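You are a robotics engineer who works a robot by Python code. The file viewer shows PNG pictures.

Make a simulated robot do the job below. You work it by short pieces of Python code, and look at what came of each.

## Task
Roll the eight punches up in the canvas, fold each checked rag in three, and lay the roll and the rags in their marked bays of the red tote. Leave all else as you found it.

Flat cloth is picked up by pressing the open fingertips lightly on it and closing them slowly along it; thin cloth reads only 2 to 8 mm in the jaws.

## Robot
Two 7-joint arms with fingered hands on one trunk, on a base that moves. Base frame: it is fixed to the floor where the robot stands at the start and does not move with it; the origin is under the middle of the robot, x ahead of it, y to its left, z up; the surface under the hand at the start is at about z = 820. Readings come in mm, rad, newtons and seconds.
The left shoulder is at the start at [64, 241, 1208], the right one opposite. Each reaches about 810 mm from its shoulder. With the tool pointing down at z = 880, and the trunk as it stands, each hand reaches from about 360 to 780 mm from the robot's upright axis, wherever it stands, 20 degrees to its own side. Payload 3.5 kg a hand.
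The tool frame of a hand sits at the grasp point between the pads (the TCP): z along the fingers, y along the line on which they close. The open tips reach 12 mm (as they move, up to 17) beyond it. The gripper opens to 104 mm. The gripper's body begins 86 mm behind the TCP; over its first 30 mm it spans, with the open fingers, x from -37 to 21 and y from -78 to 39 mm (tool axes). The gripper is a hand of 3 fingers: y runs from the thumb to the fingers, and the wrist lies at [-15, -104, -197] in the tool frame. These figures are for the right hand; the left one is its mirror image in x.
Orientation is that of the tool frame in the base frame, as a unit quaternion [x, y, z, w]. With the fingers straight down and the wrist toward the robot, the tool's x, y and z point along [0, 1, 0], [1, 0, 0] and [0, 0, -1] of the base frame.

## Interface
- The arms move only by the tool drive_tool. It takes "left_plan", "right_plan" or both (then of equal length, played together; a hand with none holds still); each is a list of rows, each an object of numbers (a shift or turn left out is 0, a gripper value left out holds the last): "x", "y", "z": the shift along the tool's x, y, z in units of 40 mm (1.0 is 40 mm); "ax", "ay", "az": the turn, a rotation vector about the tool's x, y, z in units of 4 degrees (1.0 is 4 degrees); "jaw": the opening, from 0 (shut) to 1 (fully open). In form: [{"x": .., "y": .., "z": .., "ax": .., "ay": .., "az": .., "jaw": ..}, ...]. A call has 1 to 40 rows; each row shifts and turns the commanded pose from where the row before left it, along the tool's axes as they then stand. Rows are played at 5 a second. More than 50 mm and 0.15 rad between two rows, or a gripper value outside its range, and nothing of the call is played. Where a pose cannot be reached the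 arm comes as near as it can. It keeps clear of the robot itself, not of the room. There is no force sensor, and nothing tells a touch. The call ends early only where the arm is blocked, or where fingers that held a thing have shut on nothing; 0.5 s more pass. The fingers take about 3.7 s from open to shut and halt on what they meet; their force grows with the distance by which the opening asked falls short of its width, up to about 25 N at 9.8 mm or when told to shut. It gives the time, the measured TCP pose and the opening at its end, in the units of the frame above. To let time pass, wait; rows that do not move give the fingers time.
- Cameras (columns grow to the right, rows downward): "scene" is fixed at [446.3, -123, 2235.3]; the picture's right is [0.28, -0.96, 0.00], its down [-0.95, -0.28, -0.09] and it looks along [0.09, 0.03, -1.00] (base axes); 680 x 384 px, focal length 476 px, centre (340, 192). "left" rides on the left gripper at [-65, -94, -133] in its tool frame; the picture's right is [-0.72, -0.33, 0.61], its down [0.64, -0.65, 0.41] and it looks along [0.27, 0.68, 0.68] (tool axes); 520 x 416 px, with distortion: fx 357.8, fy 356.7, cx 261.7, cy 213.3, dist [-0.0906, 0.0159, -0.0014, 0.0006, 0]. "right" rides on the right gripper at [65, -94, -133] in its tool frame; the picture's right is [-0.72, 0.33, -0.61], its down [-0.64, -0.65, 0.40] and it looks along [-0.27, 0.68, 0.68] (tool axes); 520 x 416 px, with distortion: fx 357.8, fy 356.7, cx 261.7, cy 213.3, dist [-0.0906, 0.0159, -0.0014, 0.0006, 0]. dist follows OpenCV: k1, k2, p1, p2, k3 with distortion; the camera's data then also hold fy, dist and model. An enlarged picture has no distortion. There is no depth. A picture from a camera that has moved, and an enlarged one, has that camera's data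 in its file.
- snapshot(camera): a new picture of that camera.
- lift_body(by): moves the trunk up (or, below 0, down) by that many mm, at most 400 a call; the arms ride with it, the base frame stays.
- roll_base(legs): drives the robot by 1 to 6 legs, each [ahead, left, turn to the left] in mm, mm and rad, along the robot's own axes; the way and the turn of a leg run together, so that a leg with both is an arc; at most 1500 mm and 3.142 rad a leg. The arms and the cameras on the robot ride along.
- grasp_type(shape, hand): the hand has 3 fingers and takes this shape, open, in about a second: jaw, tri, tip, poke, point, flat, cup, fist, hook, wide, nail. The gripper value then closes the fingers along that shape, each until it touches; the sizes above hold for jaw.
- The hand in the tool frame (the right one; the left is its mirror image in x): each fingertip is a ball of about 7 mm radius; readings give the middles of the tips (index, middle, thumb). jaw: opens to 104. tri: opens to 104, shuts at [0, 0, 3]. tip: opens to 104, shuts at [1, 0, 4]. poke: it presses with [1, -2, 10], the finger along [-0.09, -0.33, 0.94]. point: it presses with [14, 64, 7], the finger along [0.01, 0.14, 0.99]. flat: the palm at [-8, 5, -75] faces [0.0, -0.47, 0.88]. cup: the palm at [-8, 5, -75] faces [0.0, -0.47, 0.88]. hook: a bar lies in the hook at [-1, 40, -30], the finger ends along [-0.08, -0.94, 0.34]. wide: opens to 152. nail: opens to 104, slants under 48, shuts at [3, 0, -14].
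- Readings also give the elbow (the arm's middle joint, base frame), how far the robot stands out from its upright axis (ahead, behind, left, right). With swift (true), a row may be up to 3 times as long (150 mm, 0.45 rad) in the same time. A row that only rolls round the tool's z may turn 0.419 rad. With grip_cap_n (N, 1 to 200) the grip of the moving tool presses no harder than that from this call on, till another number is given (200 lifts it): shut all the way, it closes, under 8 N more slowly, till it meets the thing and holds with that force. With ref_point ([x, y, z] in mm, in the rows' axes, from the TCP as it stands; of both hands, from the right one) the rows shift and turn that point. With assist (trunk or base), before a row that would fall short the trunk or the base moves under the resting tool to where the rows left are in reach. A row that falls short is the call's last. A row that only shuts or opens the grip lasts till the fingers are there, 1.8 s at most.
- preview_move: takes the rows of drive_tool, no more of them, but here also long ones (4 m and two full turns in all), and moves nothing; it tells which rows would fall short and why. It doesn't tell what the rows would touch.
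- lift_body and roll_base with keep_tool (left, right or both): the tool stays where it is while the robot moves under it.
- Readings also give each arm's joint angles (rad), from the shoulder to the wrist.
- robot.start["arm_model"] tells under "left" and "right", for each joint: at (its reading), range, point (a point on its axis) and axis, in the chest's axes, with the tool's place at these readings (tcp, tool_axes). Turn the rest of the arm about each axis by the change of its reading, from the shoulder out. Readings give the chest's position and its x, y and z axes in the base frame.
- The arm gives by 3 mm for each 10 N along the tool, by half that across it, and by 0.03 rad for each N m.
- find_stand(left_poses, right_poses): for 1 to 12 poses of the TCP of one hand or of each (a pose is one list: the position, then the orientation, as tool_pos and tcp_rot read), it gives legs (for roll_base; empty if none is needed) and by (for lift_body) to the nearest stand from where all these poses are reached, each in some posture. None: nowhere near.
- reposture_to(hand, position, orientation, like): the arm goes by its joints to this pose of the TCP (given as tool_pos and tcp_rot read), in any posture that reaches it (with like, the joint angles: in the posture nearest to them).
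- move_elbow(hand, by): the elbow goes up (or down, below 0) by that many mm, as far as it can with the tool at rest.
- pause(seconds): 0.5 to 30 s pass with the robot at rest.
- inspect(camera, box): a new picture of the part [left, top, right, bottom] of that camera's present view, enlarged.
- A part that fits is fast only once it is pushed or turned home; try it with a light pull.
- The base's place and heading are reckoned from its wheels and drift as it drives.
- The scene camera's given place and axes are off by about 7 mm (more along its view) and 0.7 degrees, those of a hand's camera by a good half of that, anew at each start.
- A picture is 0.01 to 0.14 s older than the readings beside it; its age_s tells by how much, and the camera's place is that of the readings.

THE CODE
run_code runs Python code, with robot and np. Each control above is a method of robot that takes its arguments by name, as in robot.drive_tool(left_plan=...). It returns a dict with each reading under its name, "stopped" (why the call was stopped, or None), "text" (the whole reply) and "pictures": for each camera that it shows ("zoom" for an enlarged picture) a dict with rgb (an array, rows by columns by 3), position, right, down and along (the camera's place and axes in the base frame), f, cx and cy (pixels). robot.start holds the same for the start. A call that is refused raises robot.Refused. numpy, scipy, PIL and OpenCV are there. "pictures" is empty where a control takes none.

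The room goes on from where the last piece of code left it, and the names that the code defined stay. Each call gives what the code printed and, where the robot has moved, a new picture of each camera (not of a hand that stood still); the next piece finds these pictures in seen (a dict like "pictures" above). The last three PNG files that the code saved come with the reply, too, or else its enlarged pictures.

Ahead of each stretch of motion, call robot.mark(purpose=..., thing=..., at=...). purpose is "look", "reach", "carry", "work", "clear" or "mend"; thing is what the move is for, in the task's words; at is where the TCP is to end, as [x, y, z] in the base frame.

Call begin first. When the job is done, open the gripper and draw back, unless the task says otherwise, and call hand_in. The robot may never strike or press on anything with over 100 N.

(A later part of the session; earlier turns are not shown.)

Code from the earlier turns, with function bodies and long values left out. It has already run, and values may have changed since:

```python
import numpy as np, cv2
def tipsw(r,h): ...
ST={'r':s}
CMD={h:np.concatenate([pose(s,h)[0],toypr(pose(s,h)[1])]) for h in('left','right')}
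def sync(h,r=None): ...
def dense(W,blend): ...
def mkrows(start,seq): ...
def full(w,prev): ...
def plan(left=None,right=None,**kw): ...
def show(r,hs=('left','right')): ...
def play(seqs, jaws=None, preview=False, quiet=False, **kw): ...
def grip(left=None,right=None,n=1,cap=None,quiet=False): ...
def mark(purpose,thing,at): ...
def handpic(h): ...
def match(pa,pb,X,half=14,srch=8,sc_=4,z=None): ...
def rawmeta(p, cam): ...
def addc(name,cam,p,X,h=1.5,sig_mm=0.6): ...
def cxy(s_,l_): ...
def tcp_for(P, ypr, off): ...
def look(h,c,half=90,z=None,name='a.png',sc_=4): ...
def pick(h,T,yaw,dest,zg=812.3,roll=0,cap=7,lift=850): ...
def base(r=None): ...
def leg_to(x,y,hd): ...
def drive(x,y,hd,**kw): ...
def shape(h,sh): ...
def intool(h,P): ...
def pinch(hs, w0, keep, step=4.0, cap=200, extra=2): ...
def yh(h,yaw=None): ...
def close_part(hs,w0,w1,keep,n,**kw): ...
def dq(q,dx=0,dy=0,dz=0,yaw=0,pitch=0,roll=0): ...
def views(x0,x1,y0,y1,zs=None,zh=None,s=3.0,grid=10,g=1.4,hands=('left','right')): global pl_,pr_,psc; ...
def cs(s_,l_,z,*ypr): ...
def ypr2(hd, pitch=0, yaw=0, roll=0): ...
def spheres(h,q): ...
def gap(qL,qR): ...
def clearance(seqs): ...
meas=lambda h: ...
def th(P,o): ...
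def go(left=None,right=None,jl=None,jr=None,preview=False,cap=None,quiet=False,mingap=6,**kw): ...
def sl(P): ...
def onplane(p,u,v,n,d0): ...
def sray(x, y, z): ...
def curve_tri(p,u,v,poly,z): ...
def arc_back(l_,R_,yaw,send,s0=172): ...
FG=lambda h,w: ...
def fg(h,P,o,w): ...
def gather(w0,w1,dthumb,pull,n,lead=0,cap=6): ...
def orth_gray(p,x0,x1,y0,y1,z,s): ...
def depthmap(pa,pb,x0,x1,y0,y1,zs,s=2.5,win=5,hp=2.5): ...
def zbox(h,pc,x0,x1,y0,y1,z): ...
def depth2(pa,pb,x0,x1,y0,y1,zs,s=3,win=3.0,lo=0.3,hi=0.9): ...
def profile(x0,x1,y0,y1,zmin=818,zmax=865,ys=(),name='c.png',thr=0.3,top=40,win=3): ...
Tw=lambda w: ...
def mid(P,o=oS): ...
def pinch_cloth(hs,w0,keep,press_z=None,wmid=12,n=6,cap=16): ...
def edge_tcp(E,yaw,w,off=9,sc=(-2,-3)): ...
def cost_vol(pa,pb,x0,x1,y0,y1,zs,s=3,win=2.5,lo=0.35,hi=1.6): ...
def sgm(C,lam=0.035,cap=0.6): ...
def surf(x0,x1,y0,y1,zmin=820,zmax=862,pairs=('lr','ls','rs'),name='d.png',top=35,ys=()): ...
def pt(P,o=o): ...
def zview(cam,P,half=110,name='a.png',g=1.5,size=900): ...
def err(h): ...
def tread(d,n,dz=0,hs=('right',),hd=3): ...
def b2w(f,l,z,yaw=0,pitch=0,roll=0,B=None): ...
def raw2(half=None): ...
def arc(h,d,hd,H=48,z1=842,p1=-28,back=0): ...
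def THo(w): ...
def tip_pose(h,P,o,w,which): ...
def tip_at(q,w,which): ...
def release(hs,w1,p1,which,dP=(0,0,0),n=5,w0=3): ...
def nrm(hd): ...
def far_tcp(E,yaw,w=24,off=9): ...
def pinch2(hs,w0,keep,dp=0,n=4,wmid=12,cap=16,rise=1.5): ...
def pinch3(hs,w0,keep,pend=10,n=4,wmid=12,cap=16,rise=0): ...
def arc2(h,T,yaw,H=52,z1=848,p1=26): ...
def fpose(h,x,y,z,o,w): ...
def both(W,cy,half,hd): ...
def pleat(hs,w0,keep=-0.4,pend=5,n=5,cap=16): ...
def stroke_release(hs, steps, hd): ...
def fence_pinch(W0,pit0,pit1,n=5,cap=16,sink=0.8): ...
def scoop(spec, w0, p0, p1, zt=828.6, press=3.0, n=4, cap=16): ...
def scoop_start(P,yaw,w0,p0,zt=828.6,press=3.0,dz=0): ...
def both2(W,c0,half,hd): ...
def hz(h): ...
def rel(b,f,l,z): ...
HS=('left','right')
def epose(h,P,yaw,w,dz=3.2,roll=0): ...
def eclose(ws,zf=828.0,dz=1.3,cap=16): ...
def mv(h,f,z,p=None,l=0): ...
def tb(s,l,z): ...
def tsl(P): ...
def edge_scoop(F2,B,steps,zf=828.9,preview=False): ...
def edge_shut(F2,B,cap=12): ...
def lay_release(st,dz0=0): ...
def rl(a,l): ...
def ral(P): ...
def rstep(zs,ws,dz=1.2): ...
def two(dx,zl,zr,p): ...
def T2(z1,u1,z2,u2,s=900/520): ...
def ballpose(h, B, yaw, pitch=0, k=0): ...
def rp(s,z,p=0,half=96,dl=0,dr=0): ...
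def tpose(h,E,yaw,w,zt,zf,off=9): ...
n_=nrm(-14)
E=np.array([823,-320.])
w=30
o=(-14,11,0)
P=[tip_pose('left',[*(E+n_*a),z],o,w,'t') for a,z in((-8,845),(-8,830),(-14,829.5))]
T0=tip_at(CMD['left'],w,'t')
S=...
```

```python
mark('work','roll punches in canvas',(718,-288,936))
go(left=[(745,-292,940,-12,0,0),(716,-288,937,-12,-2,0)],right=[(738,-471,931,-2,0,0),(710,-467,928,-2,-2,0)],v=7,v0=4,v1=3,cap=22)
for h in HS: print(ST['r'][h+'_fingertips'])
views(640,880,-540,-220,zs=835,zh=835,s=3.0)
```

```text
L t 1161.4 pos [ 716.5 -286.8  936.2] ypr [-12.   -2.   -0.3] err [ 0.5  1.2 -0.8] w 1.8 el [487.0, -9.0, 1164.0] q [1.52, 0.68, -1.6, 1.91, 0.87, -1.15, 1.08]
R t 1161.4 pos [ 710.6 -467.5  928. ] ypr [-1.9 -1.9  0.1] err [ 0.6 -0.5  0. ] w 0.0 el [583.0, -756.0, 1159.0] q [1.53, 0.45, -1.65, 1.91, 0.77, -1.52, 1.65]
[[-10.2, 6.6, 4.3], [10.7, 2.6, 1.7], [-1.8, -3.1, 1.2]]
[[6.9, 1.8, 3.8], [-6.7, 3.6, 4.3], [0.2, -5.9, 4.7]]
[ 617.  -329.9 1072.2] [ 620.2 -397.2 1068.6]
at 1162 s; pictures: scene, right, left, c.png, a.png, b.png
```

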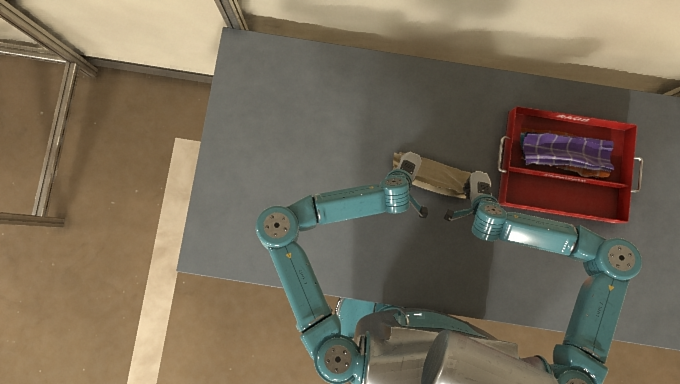

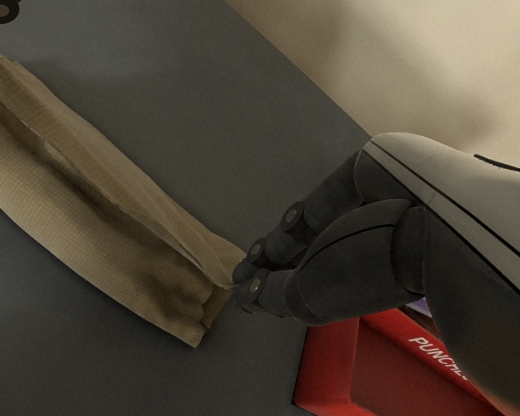

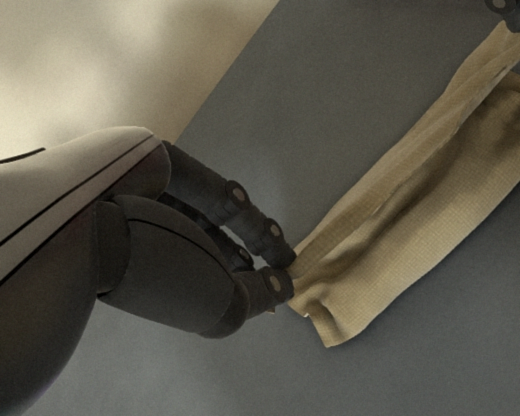

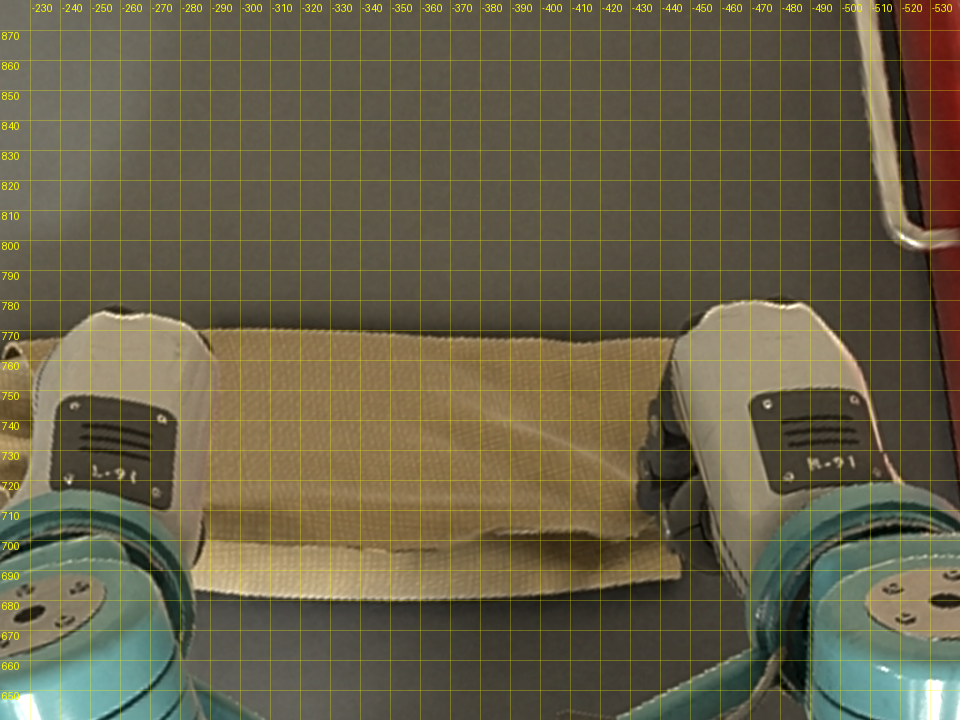

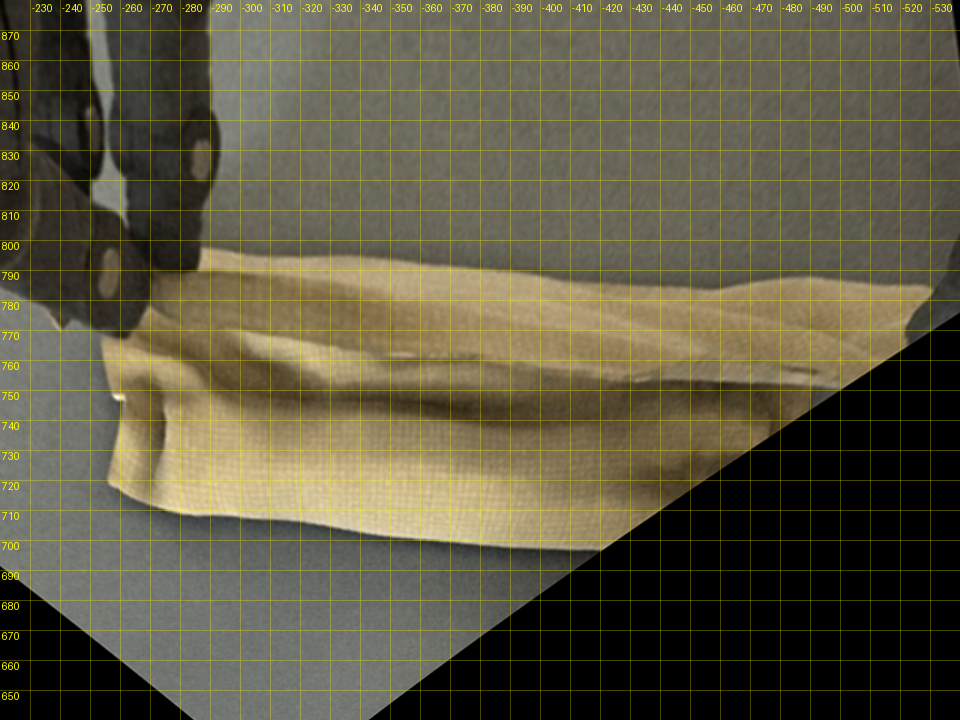

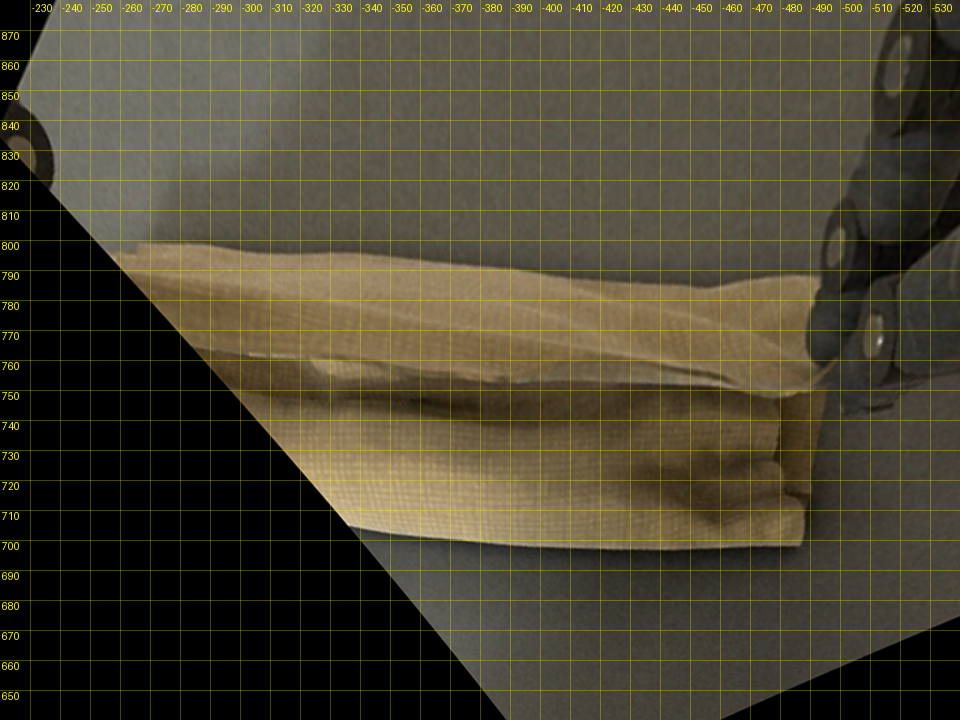

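```python
mark('work','roll punches in canvas',(694,-285,950))
go(left=[(694,-285,950,-12,-4,0)],right=[(688,-464,940,-2,-4,0)],v=5,v0=4,v1=3,cap=22)
for h in HS: print(ST['r'][h+'_fingertips'])
views(640,880,-540,-200,zs=835,zh=835,s=2.8)
```

```text
L t 1163.4 pos [ 694.3 -283.9  948.6] ypr [-12.1  -4.1  -0.1] err [ 0.3  1.1 -1.4] w 1.8 el [482.0, -2.0, 1172.0] q [1.55, 0.71, -1.58, 1.99, 0.92, -1.22, 1.09]
R t 1163.4 pos [ 688.8 -463.9  939.6] ypr [-2.  -3.9 -0.2] err [ 0.8  0.1 -0.4] w 0.0 el [585.0, -754.0, 1163.0] q [1.54, 0.44, -1.62, 1.97, 0.82, -1.58, 1.67]
[[-10.2, 6.6, 4.3], [10.7, 2.6, 1.7], [-1.8, -3.1, 1.2]]
[[6.9, 1.8, 3.8], [-6.7, 3.6, 4.3], [0.2, -5.9, 4.7]]
[ 599.5 -328.4 1087.7] [ 603.2 -392.7 1082.8]
at 1163 s; pictures: scene, right, left, c.png, a.png, b.png
```

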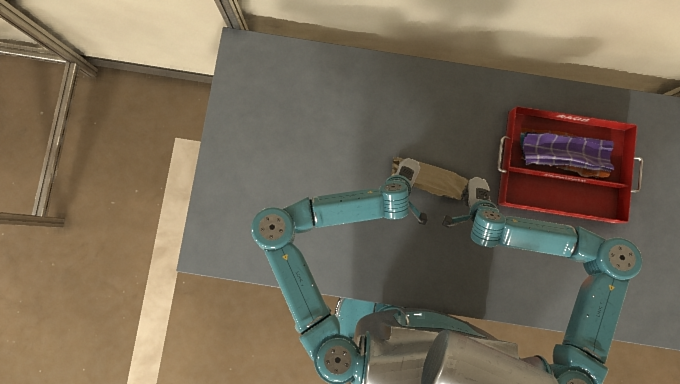

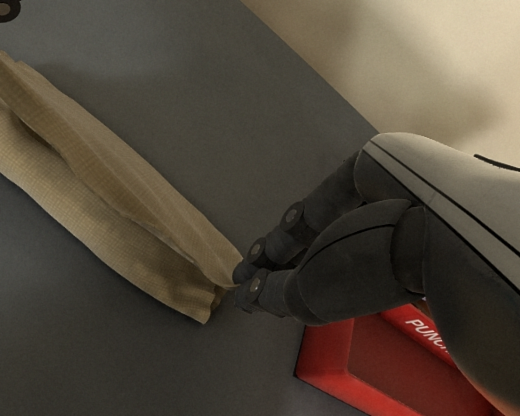

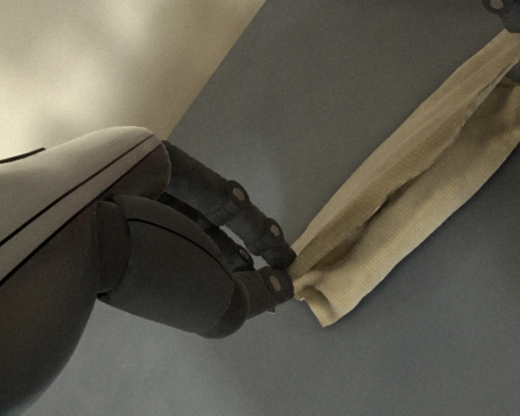

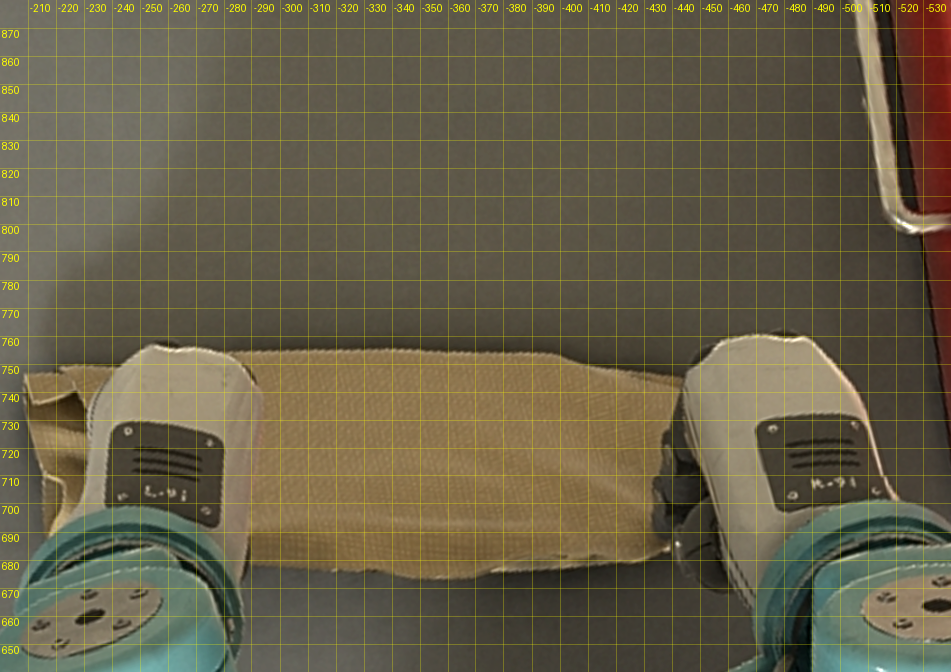

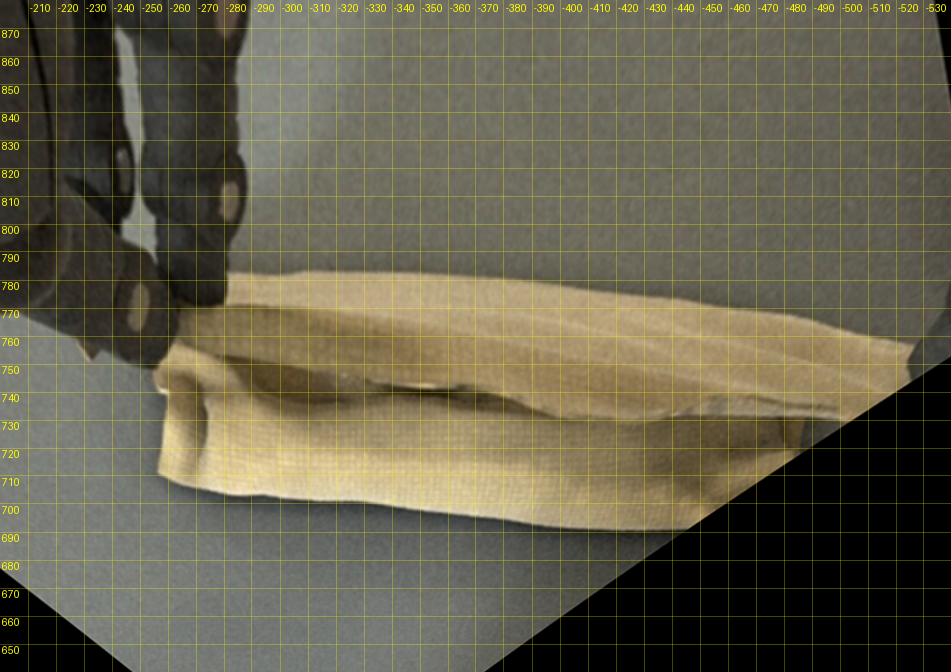

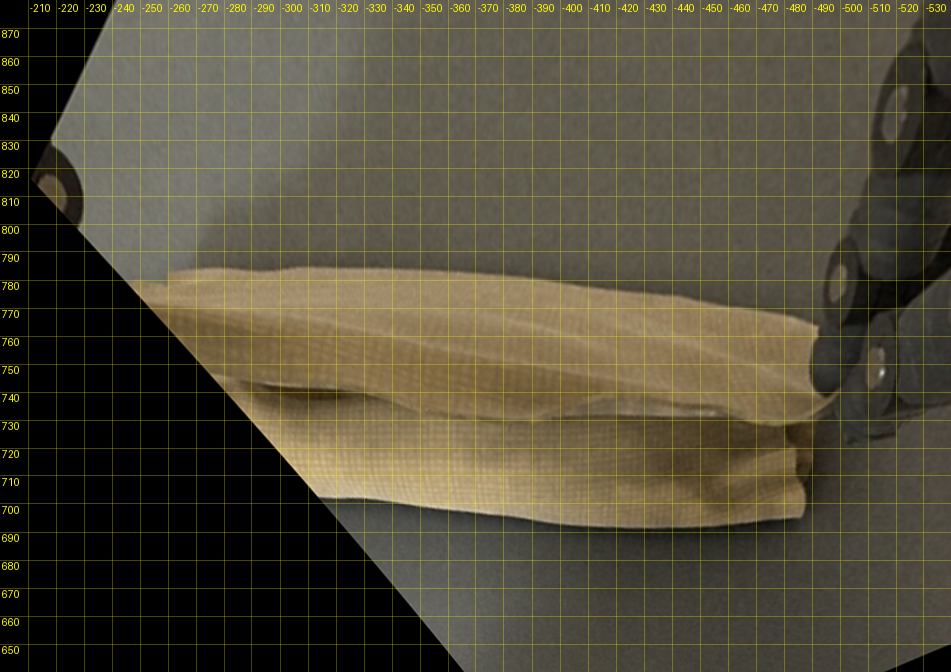

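```python
mark('work','roll punches in canvas',(655,-279,842))
go(left=[(664,-281,936,-12,-6,0),(640,-277,892,-12,-8,0),(638,-277,862,-12,-10,0),(650,-279,843,-12,-10,0)],right=[(662,-461,929,-2,-6,0),(641,-458,888,-2,-8,0),(638,-458,861,-2,-10,0),(649,-459,843,-2,-10,0)],v=9,v0=4,v1=3,cap=22,blend=20)
for h in HS: print(ST['r'][h+'_fingertips'])
views(600,840,-540,-200,zs=835,zh=835,s=2.8)
```

```text
L t 1167.0 pos [ 650.8 -277.4  841.9] ypr [-11.8  -9.8   0.1] err [ 0.8  1.6 -1.1] w 1.2 el [472.0, -4.0, 1126.0] q [1.38, 0.7, -1.72, 1.96, 0.75, -1.13, 1.18]
R t 1167.0 pos [ 649.6 -459.3  842.2] ypr [ -2.  -10.   -0.1] err [ 0.6 -0.3 -0.8] w 0.0 el [574.0, -746.0, 1113.0] q [1.37, 0.4, -1.74, 1.91, 0.72, -1.47, 1.74]
[[-9.1, 6.2, 3.7], [10.7, 2.6, 1.7], [-1.8, -3.1, 1.2]]
[[6.9, 1.8, 3.8], [-6.6, 2.9, 4.7], [0.2, -5.9, 4.7]]
[ 569.8 -326.   988.3] [ 579.5 -389.4  994.1]
at 1167 s; pictures: scene, right, left, c.png, a.png, b.png
```

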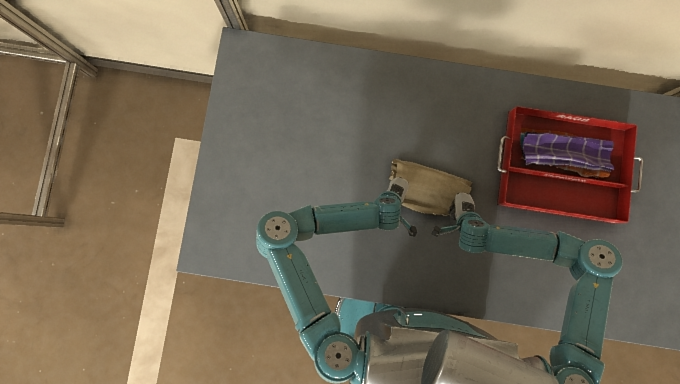

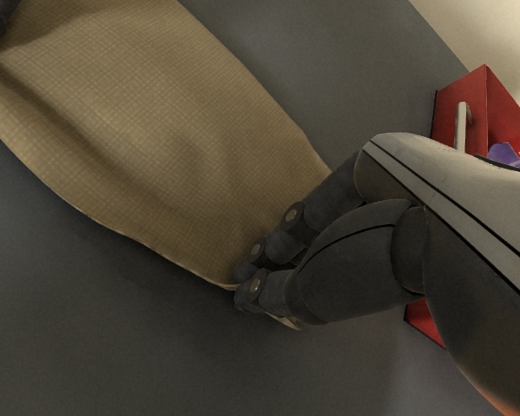

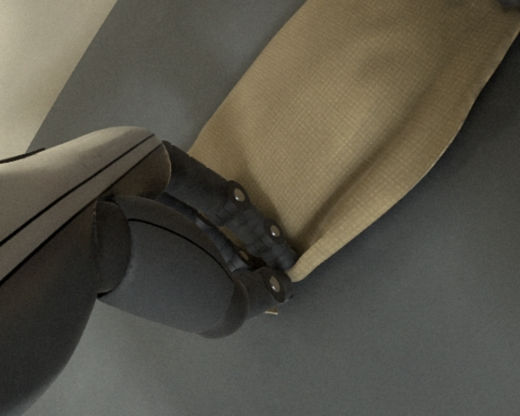

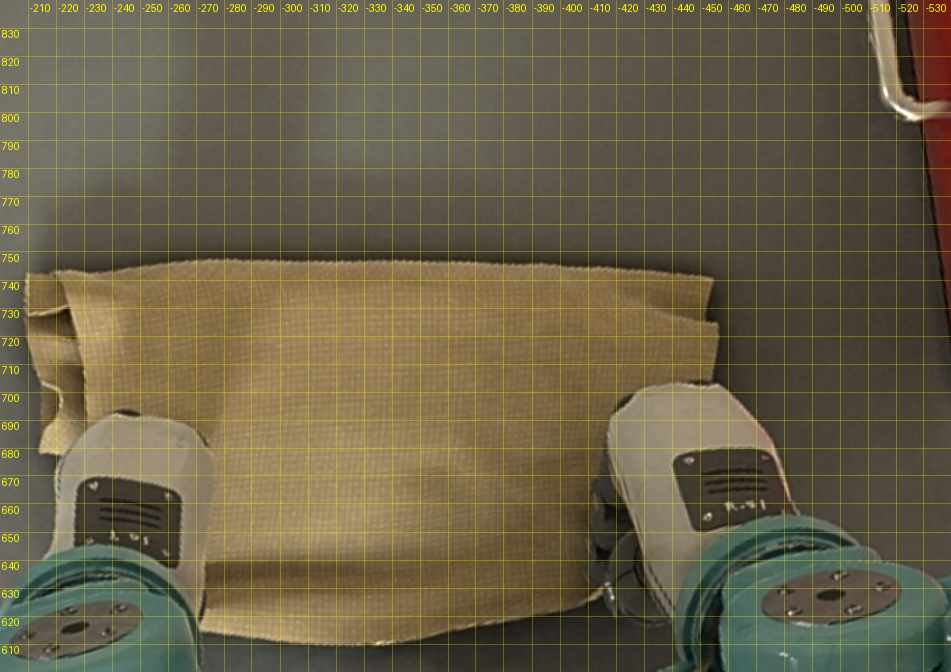

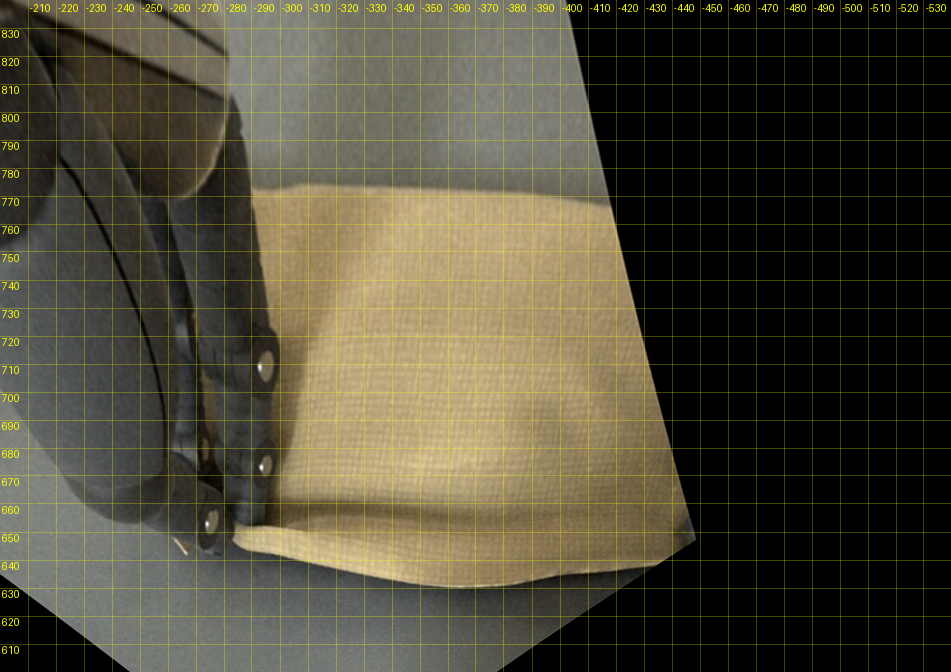

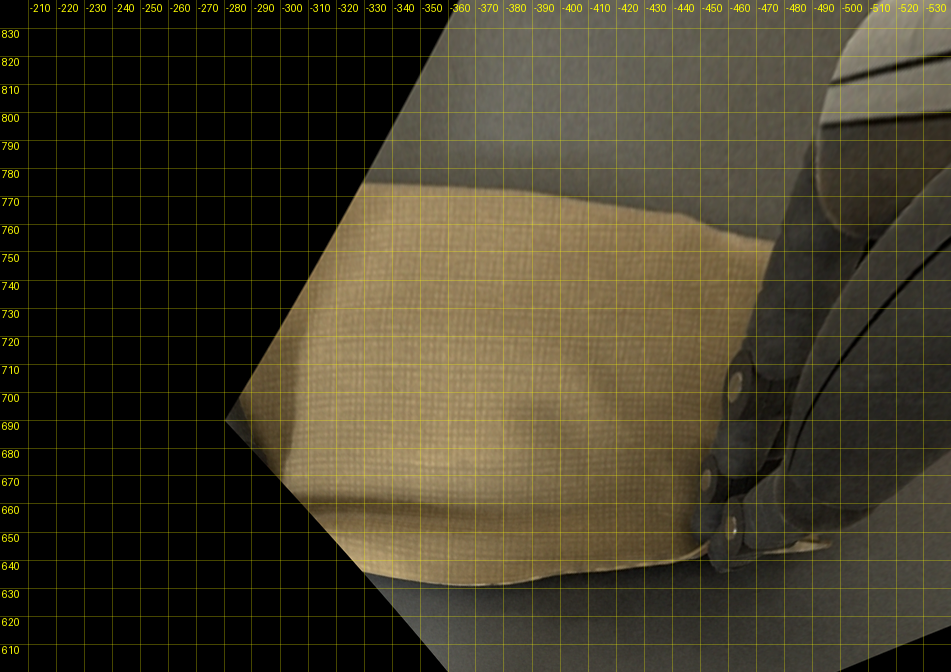

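```python
mark('clear','canvas far edge',(645,-279,860))
go(left=[dq(CMD['left'],-2,0,-5)],right=[dq(CMD['right'],-2,0,-5)],v=4,quiet=True)
release(HS,20,-10,'f',dP=(0,0,1),n=3)
mark('reach','punch roll',(728,-277,885))
go(left=[dq(CMD['left'],0,0,28),(690,-277,890,-10,-3,0),(728,-275,892,-9,0,0)],right=[dq(CMD['right'],0,0,28),(688,-468,890,0,-3,0),(722,-474,892,2,0,0)],jl={2:86},jr={2:86},v=12)
for h in HS: print(ST['r'][h+'_fingertips'])
views(600,840,-540,-200,zs=835,zh=835,s=2.8)
```

```text
L t 1169.0 pos [ 639.9 -275.9  839.3] ypr [-12.  -10.2  -0. ] err [ 0.1  1.4 -1.2] w 20.8 el [467.0, 0.0, 1124.0] q [1.36, 0.72, -1.72, 2.0, 0.74, -1.14, 1.19]
R t 1169.0 pos [ 639.1 -458.5  839.9] ypr [ -2.1 -10.   -0.1] err [ 0.5  0.2 -0.6] w 21.8 el [573.0, -745.0, 1109.0] q [1.36, 0.4, -1.74, 1.93, 0.7, -1.49, 1.77]
[[654.0, -285.0, 832.0], [657.0, -270.0, 833.0], [622.0, -272.0, 839.0]]
[[658.0, -453.0, 833.0], [656.0, -470.0, 833.0], [620.0, -458.0, 840.0]]
L t 1171.7 pos [ 728.1 -273.7  891.1] ypr [-8.9 -0.1 -0.1] err [ 0.1  1.3 -0.9] w 88.4 el [482.0, -9.0, 1142.0] q [1.44, 0.68, -1.64, 1.85, 0.72, -1.08, 1.16]
R t 1171.7 pos [ 723.2 -474.1  891.9] ypr [2.1 0.1 0.2] err [ 1.2 -0.1 -0.1] w 86.0 el [578.0, -764.0, 1146.0] q [1.49, 0.47, -1.73, 1.87, 0.66, -1.37, 1.61]
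[[-6.4, 49.8, 4.1], [11.2, 49.7, 3.9], [-0.5, -51.3, 3.2]]
[[5.7, 49.9, 4.1], [-10.7, 49.7, 4.6], [-0.4, -50.6, 3.3]]
[ 626.4 -322.  1023.9] [ 622.9 -410.9 1029.1]
at 1172 s; pictures: scene, right, left, c.png, a.png, b.png
```

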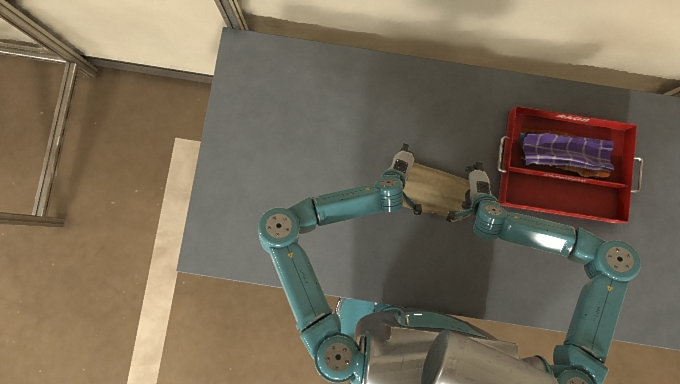

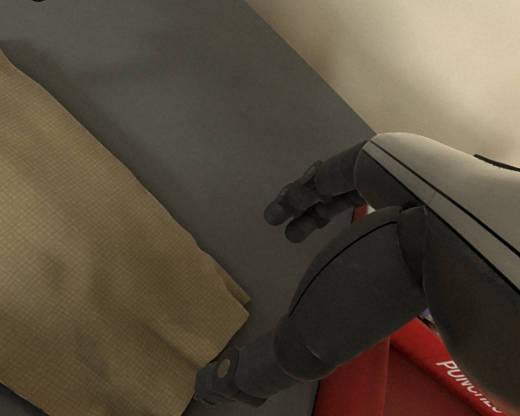

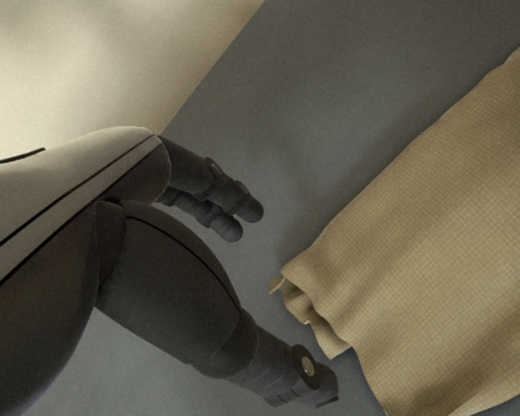

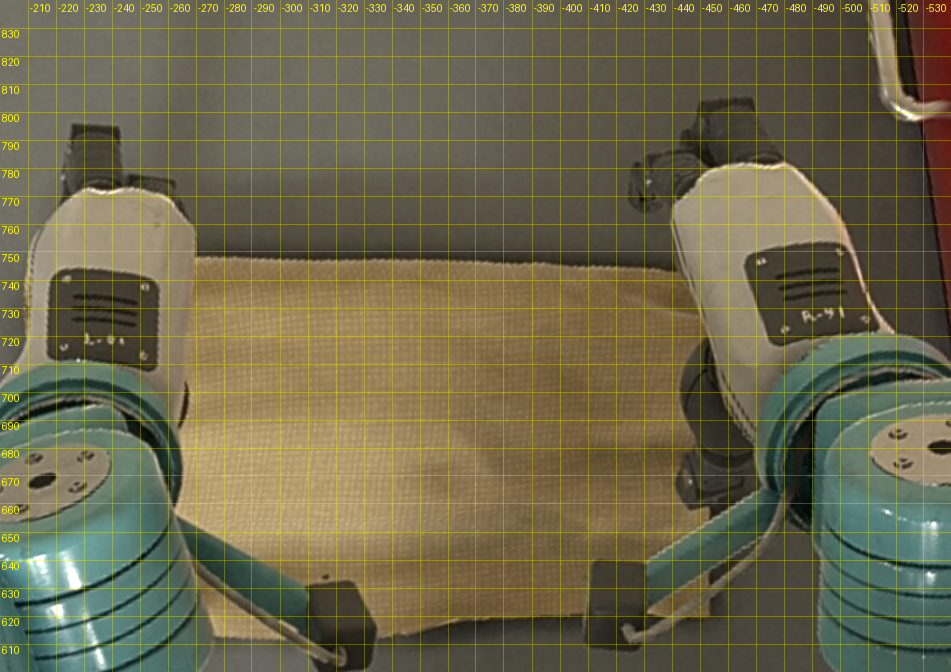

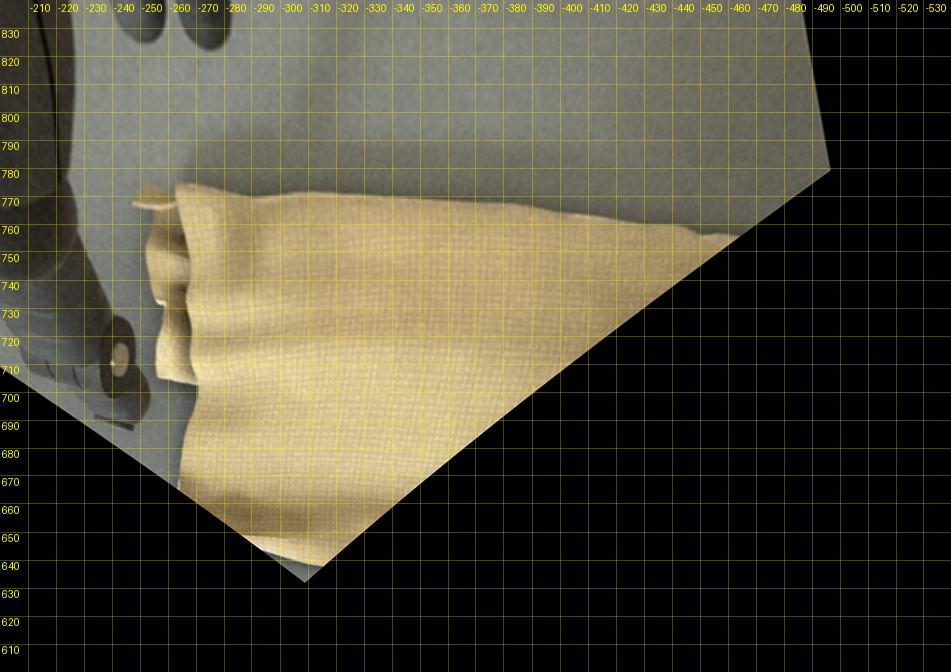

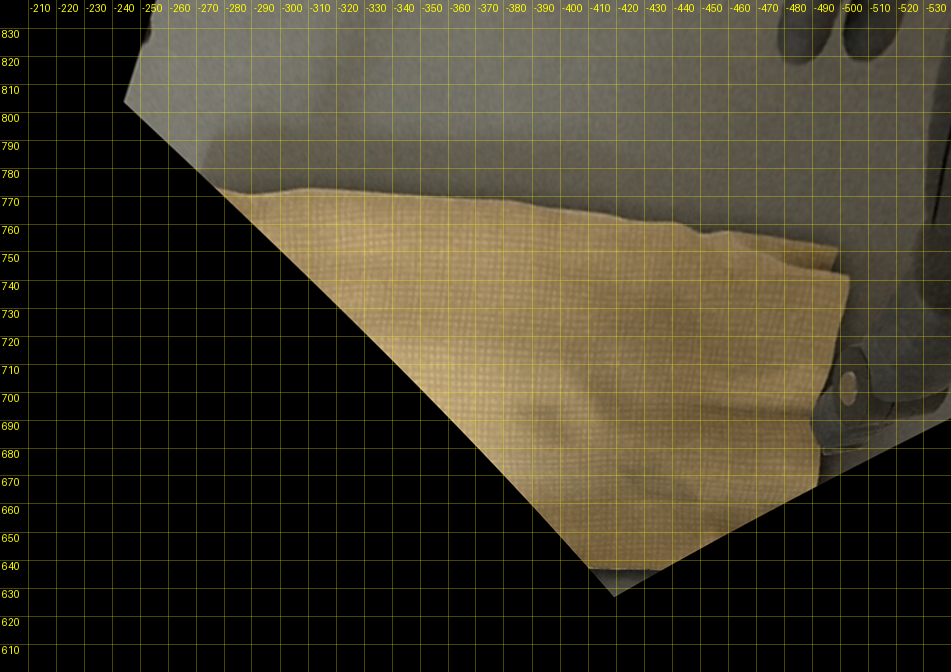

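```python
qL=np.array([736,-284,833.3,-3,0,0]); qR=np.array([721,-470,832.8,-3,0,0])
eL=np.array([735,-292,838,-10,0,0]); eR=np.array([722,-462,838,3,0,0])
print(gap(qL,qR),gap(eL,eR))
go(left=[dq(qL,0,0,25),qL],right=[dq(qR,0,0,25),qR],v=14,v1=3,blend=10,quiet=True)
for h in HS: print(np.round(tipsw(ST['r'],h),1).tolist(),np.round(err(h),1))
N=7
def mix(a,b,k):
    f=k/N; q=a+(b-a)*f; q[2]=a[2]+(b[2]-a[2])*max(0,f-0.5)*2*0.5; q[3]=a[3]+(b[3]-a[3])*f**1.5; return q
seqs={'left':np.array([mix(qL,eL,k) for k in range(1,N+1)]),'right':np.array([mix(qR,eR,k) for k in range(1,N+1)])}
play(seqs,{h:{k:86-(86-30)*(k+1)/N for k in range(N)} for h in HS},grip_cap_n=25)
for h in HS: print(np.round(tipsw(ST['r'],h),1).tolist())
raw2(130)
```

```text
(np.float64(14.8), (np.int64(0), np.int64(0))) (np.float64(20.6), (np.int64(0), np.int64(0)))
[[785.6, -292.2, 828.8], [786.1, -275.3, 829.1], [685.0, -280.6, 829.9]] [ 0.3  1.  -0.3]
[[771.6, -466.3, 828.6], [770.5, -482.6, 828.1], [670.9, -467.0, 829.6]] [0.5 0.7 0. ]
L t 1175.5 pos [ 736.  -290.3  834.6] ypr [-10.   -0.2  -0. ] err [ 1.   1.7 -1. ] w 17.8 el [490.0, -33.0, 1113.0] q [1.35, 0.59, -1.69, 1.7, 0.62, -0.98, 1.18]
R t 1175.5 pos [ 722.6 -462.5  835.4] ypr [ 2.8 -0.2  0. ] err [ 0.6 -0.5  0. ] w 29.6 el [575.0, -746.0, 1115.0] q [1.39, 0.41, -1.78, 1.75, 0.56, -1.29, 1.64]
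[[747.5, -298.1, 831.3], [751.7, -281.7, 831.3], [727.8, -290.0, 834.7]]
[[743.7, -455.7, 831.8], [744.4, -472.0, 831.2], [699.9, -463.9, 832.8]]
left [np.float64(142.17028674643097), np.float64(179.43266031113535), np.float64(402.170286746431), np.float64(387.43266031113535)] (417, 520, 3) 1.3461538461538463
right [np.float64(128.2180843523842), np.float64(180.25186583674855), np.float64(388.2180843523842), np.float64(388.25186583674855)] (417, 520, 3) 1.3461538461538463
at 1176 s; pictures: scene, right, left, a.png, b.png
```

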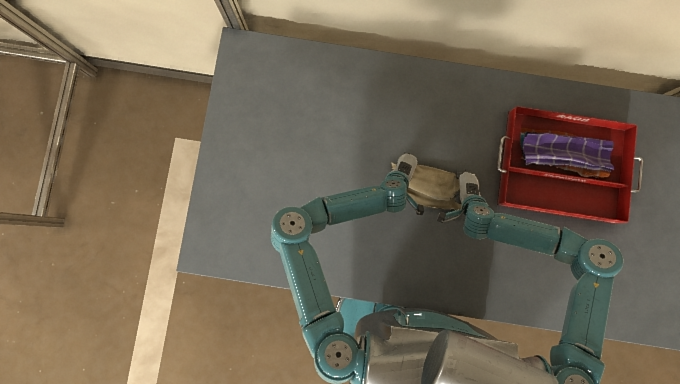

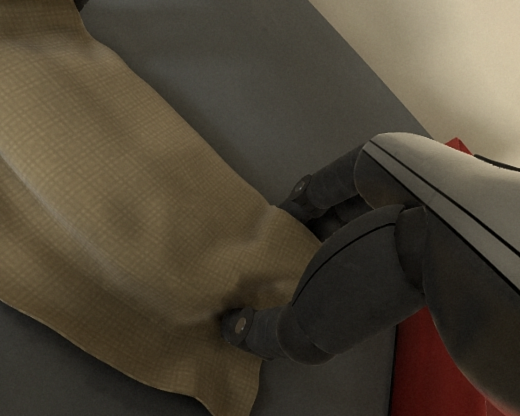

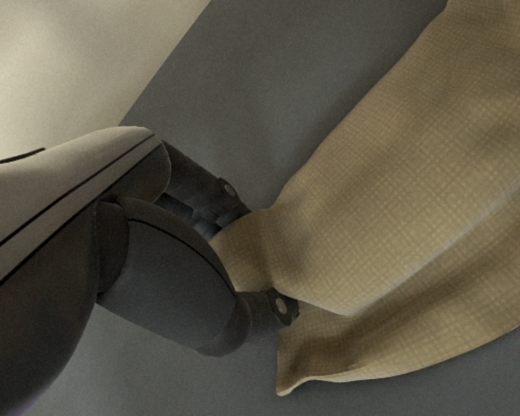

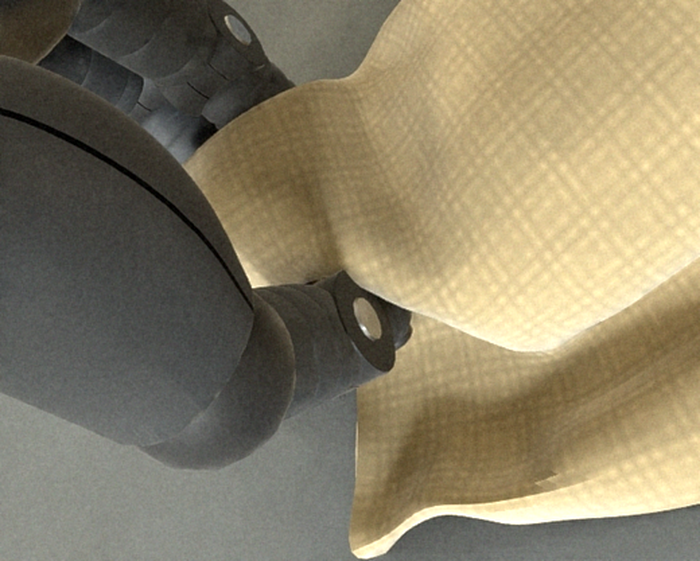

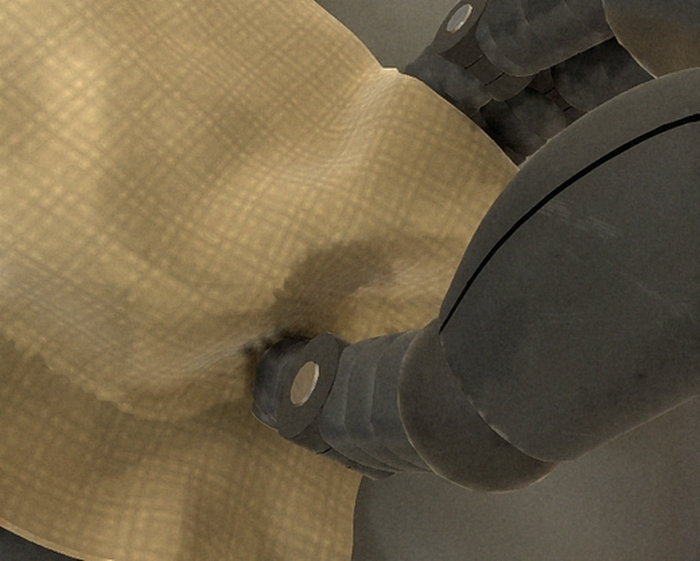

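```python
play({'left':np.array([dq(CMD['left'],0,0,0.5*k) for k in(1,2,3,3,3,3)]),'right':np.array([dq(CMD['right'],0,0,0.5*k) for k in(1,2,3,3,3,3)])},{h:{0:0} for h in HS},grip_cap_n=25)
for h in HS: print(ST['r'][h+'_fingertips'])
mark('carry','punch roll',(735,-292,862))
go(left=[dq(CMD['left'],0,0,24)],right=[dq(CMD['right'],0,0,24)],v=5,v0=3,v1=3)
for h in HS: print(ST['r'][h+'_fingertips'])
views(600,840,-540,-200,zs=845,zh=845,s=2.8,hands=())
raw2(150)
```

```text
L t 1178.8 pos [ 735.5 -290.2  836.3] ypr [-10.   -0.2  -0. ] err [ 0.5  1.8 -0.9] w 3.6 el [490.0, -32.0, 1114.0] q [1.35, 0.59, -1.69, 1.71, 0.62, -0.98, 1.18]
R t 1178.8 pos [ 722.8 -462.2  836.6] ypr [ 2.9 -0.2  0. ] err [ 0.8 -0.2 -0.3] w 0.0 el [575.0, -747.0, 1116.0] q [1.39, 0.41, -1.78, 1.75, 0.56, -1.29, 1.64]
[[-7.0, 9.2, 3.8], [10.3, 6.0, 3.1], [-3.0, -8.2, 1.6]]
[[7.0, 3.3, 3.9], [-9.2, 3.2, 2.8], [0.9, -12.5, 4.1]]
L t 1180.2 pos [ 735.4 -290.9  859.8] ypr [-10.   -0.1   0.1] err [ 0.4  1.1 -1.4] w 3.6 el [491.0, -28.0, 1125.0] q [1.39, 0.6, -1.66, 1.76, 0.66, -1.03, 1.17]
R t 1180.2 pos [ 723.  -461.9  859.5] ypr [ 2.9 -0.2  0. ] err [ 1.   0.1 -1.4] w 0.0 el [578.0, -750.0, 1126.0] q [1.43, 0.42, -1.75, 1.79, 0.6, -1.33, 1.62]
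[[-7.0, 9.2, 3.8], [10.3, 6.0, 3.1], [-3.0, -8.2, 1.6]]
[[7.0, 3.3, 3.9], [-9.2, 3.2, 2.8], [0.9, -12.5, 4.1]]
[ 633.  -337.6  992.5] [ 622.7 -399.4  996.9]
left [np.float64(122.15044298947436), np.float64(163.50669151630575), np.float64(422.15044298947436), np.float64(403.50669151630575)] (417, 520, 3) 1.3461538461538463
right [np.float64(108.12045589710362), np.float64(164.6666236340518), np.float64(408.1204558971036), np.float64(404.6666236340518)] (417, 520, 3) 1.3461538461538463
at 1180 s; pictures: scene, right, left, c.png, a.png, b.png
```

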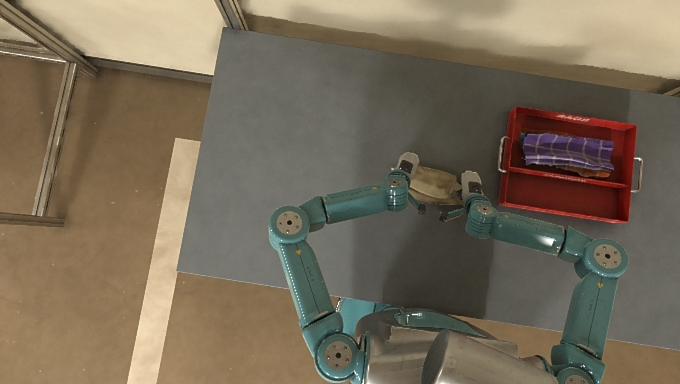

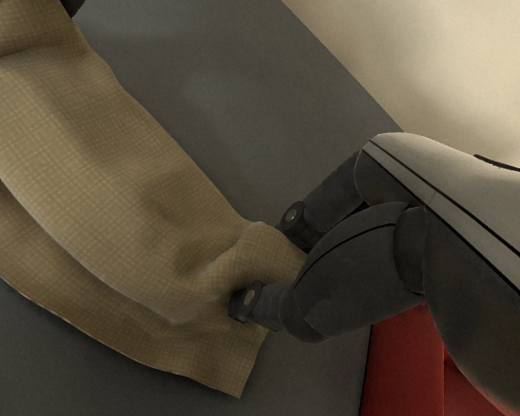

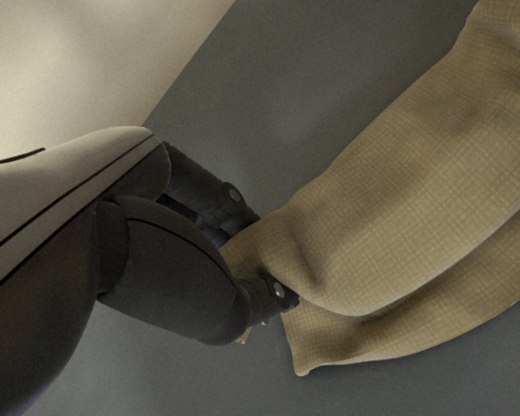

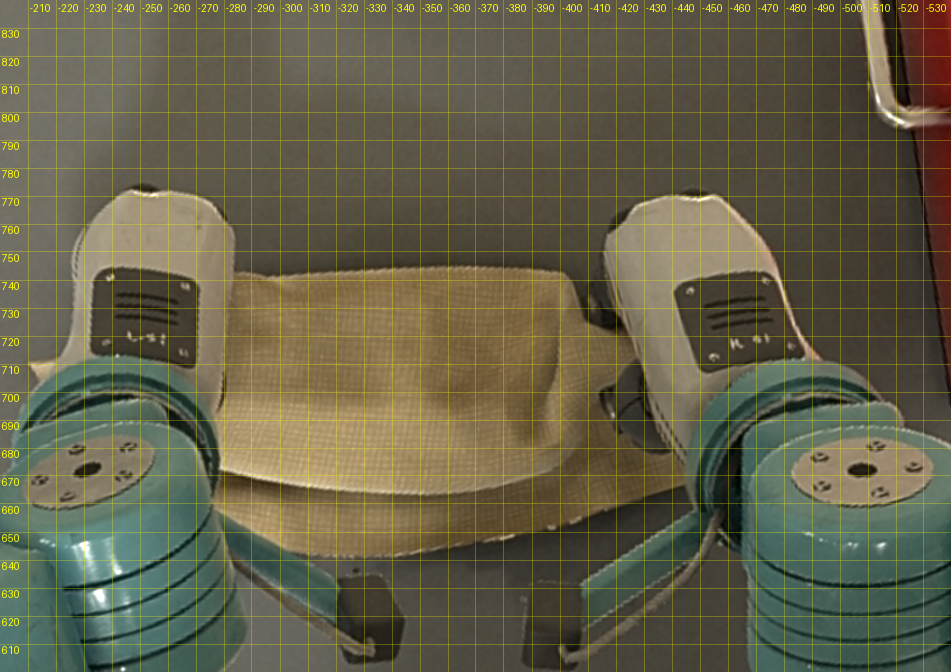

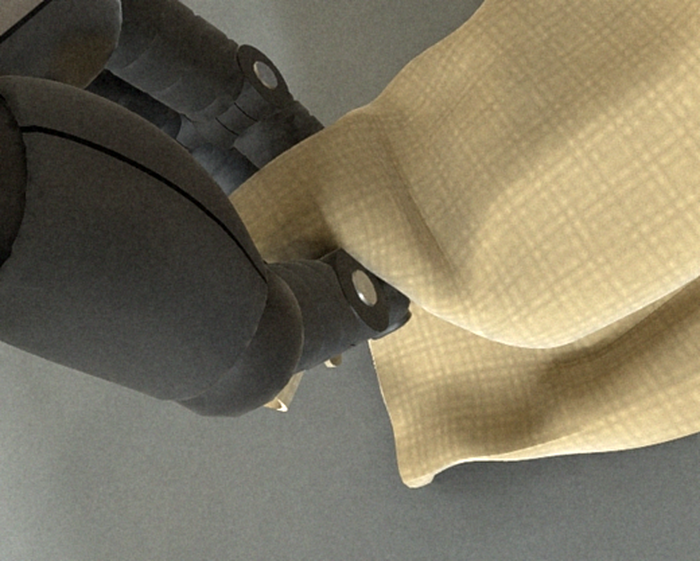

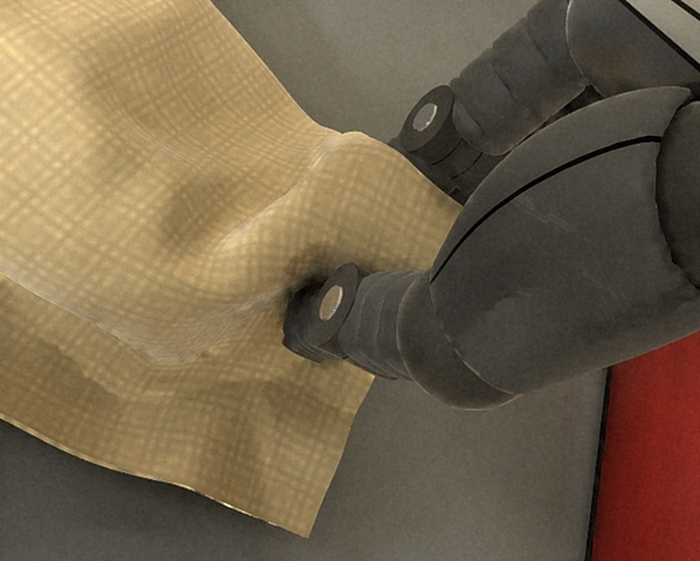

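```python
mark('carry','punch roll',(735,-292,888))
go(left=[dq(CMD['left'],0,0,27)],right=[dq(CMD['right'],0,0,27)],v=5,v0=3,v1=3)
for h in HS: print(ST['r'][h+'_fingertips'])
views(600,840,-540,-200,zs=870,zh=870,s=2.8,hands=())
raw2(200)
```

```text
L t 1182.7 pos [ 735.7 -290.7  887.4] ypr [-10.   -0.1   0.1] err [ 0.7  1.3 -0.8] w 3.6 el [493.0, -24.0, 1141.0] q [1.45, 0.62, -1.66, 1.8, 0.73, -1.07, 1.16]
R t 1182.7 pos [ 722.6 -462.4  887.2] ypr [ 2.9 -0.2  0. ] err [ 0.6 -0.4 -0.7] w 0.0 el [581.0, -754.0, 1143.0] q [1.48, 0.44, -1.73, 1.84, 0.66, -1.37, 1.61]
[[-7.2, 7.5, 4.4], [10.3, 6.0, 3.1], [-3.0, -8.2, 1.6]]
[[7.0, 3.3, 3.9], [-9.2, 3.2, 2.8], [0.9, -12.5, 4.1]]
[ 633.1 -337.5 1020.1] [ 622.  -400.1 1024.6]
left [np.float64(71.87741733257457), np.float64(123.31140073745792), np.float64(471.87741733257457), 416] (417, 520, 3) 1.3461538461538463
right [np.float64(58.0900644341674), np.float64(124.06303428649903), np.float64(458.0900644341674), 416] (417, 520, 3) 1.3461538461538463
at 1183 s; pictures: scene, right, left, c.png, a.png, b.png
```

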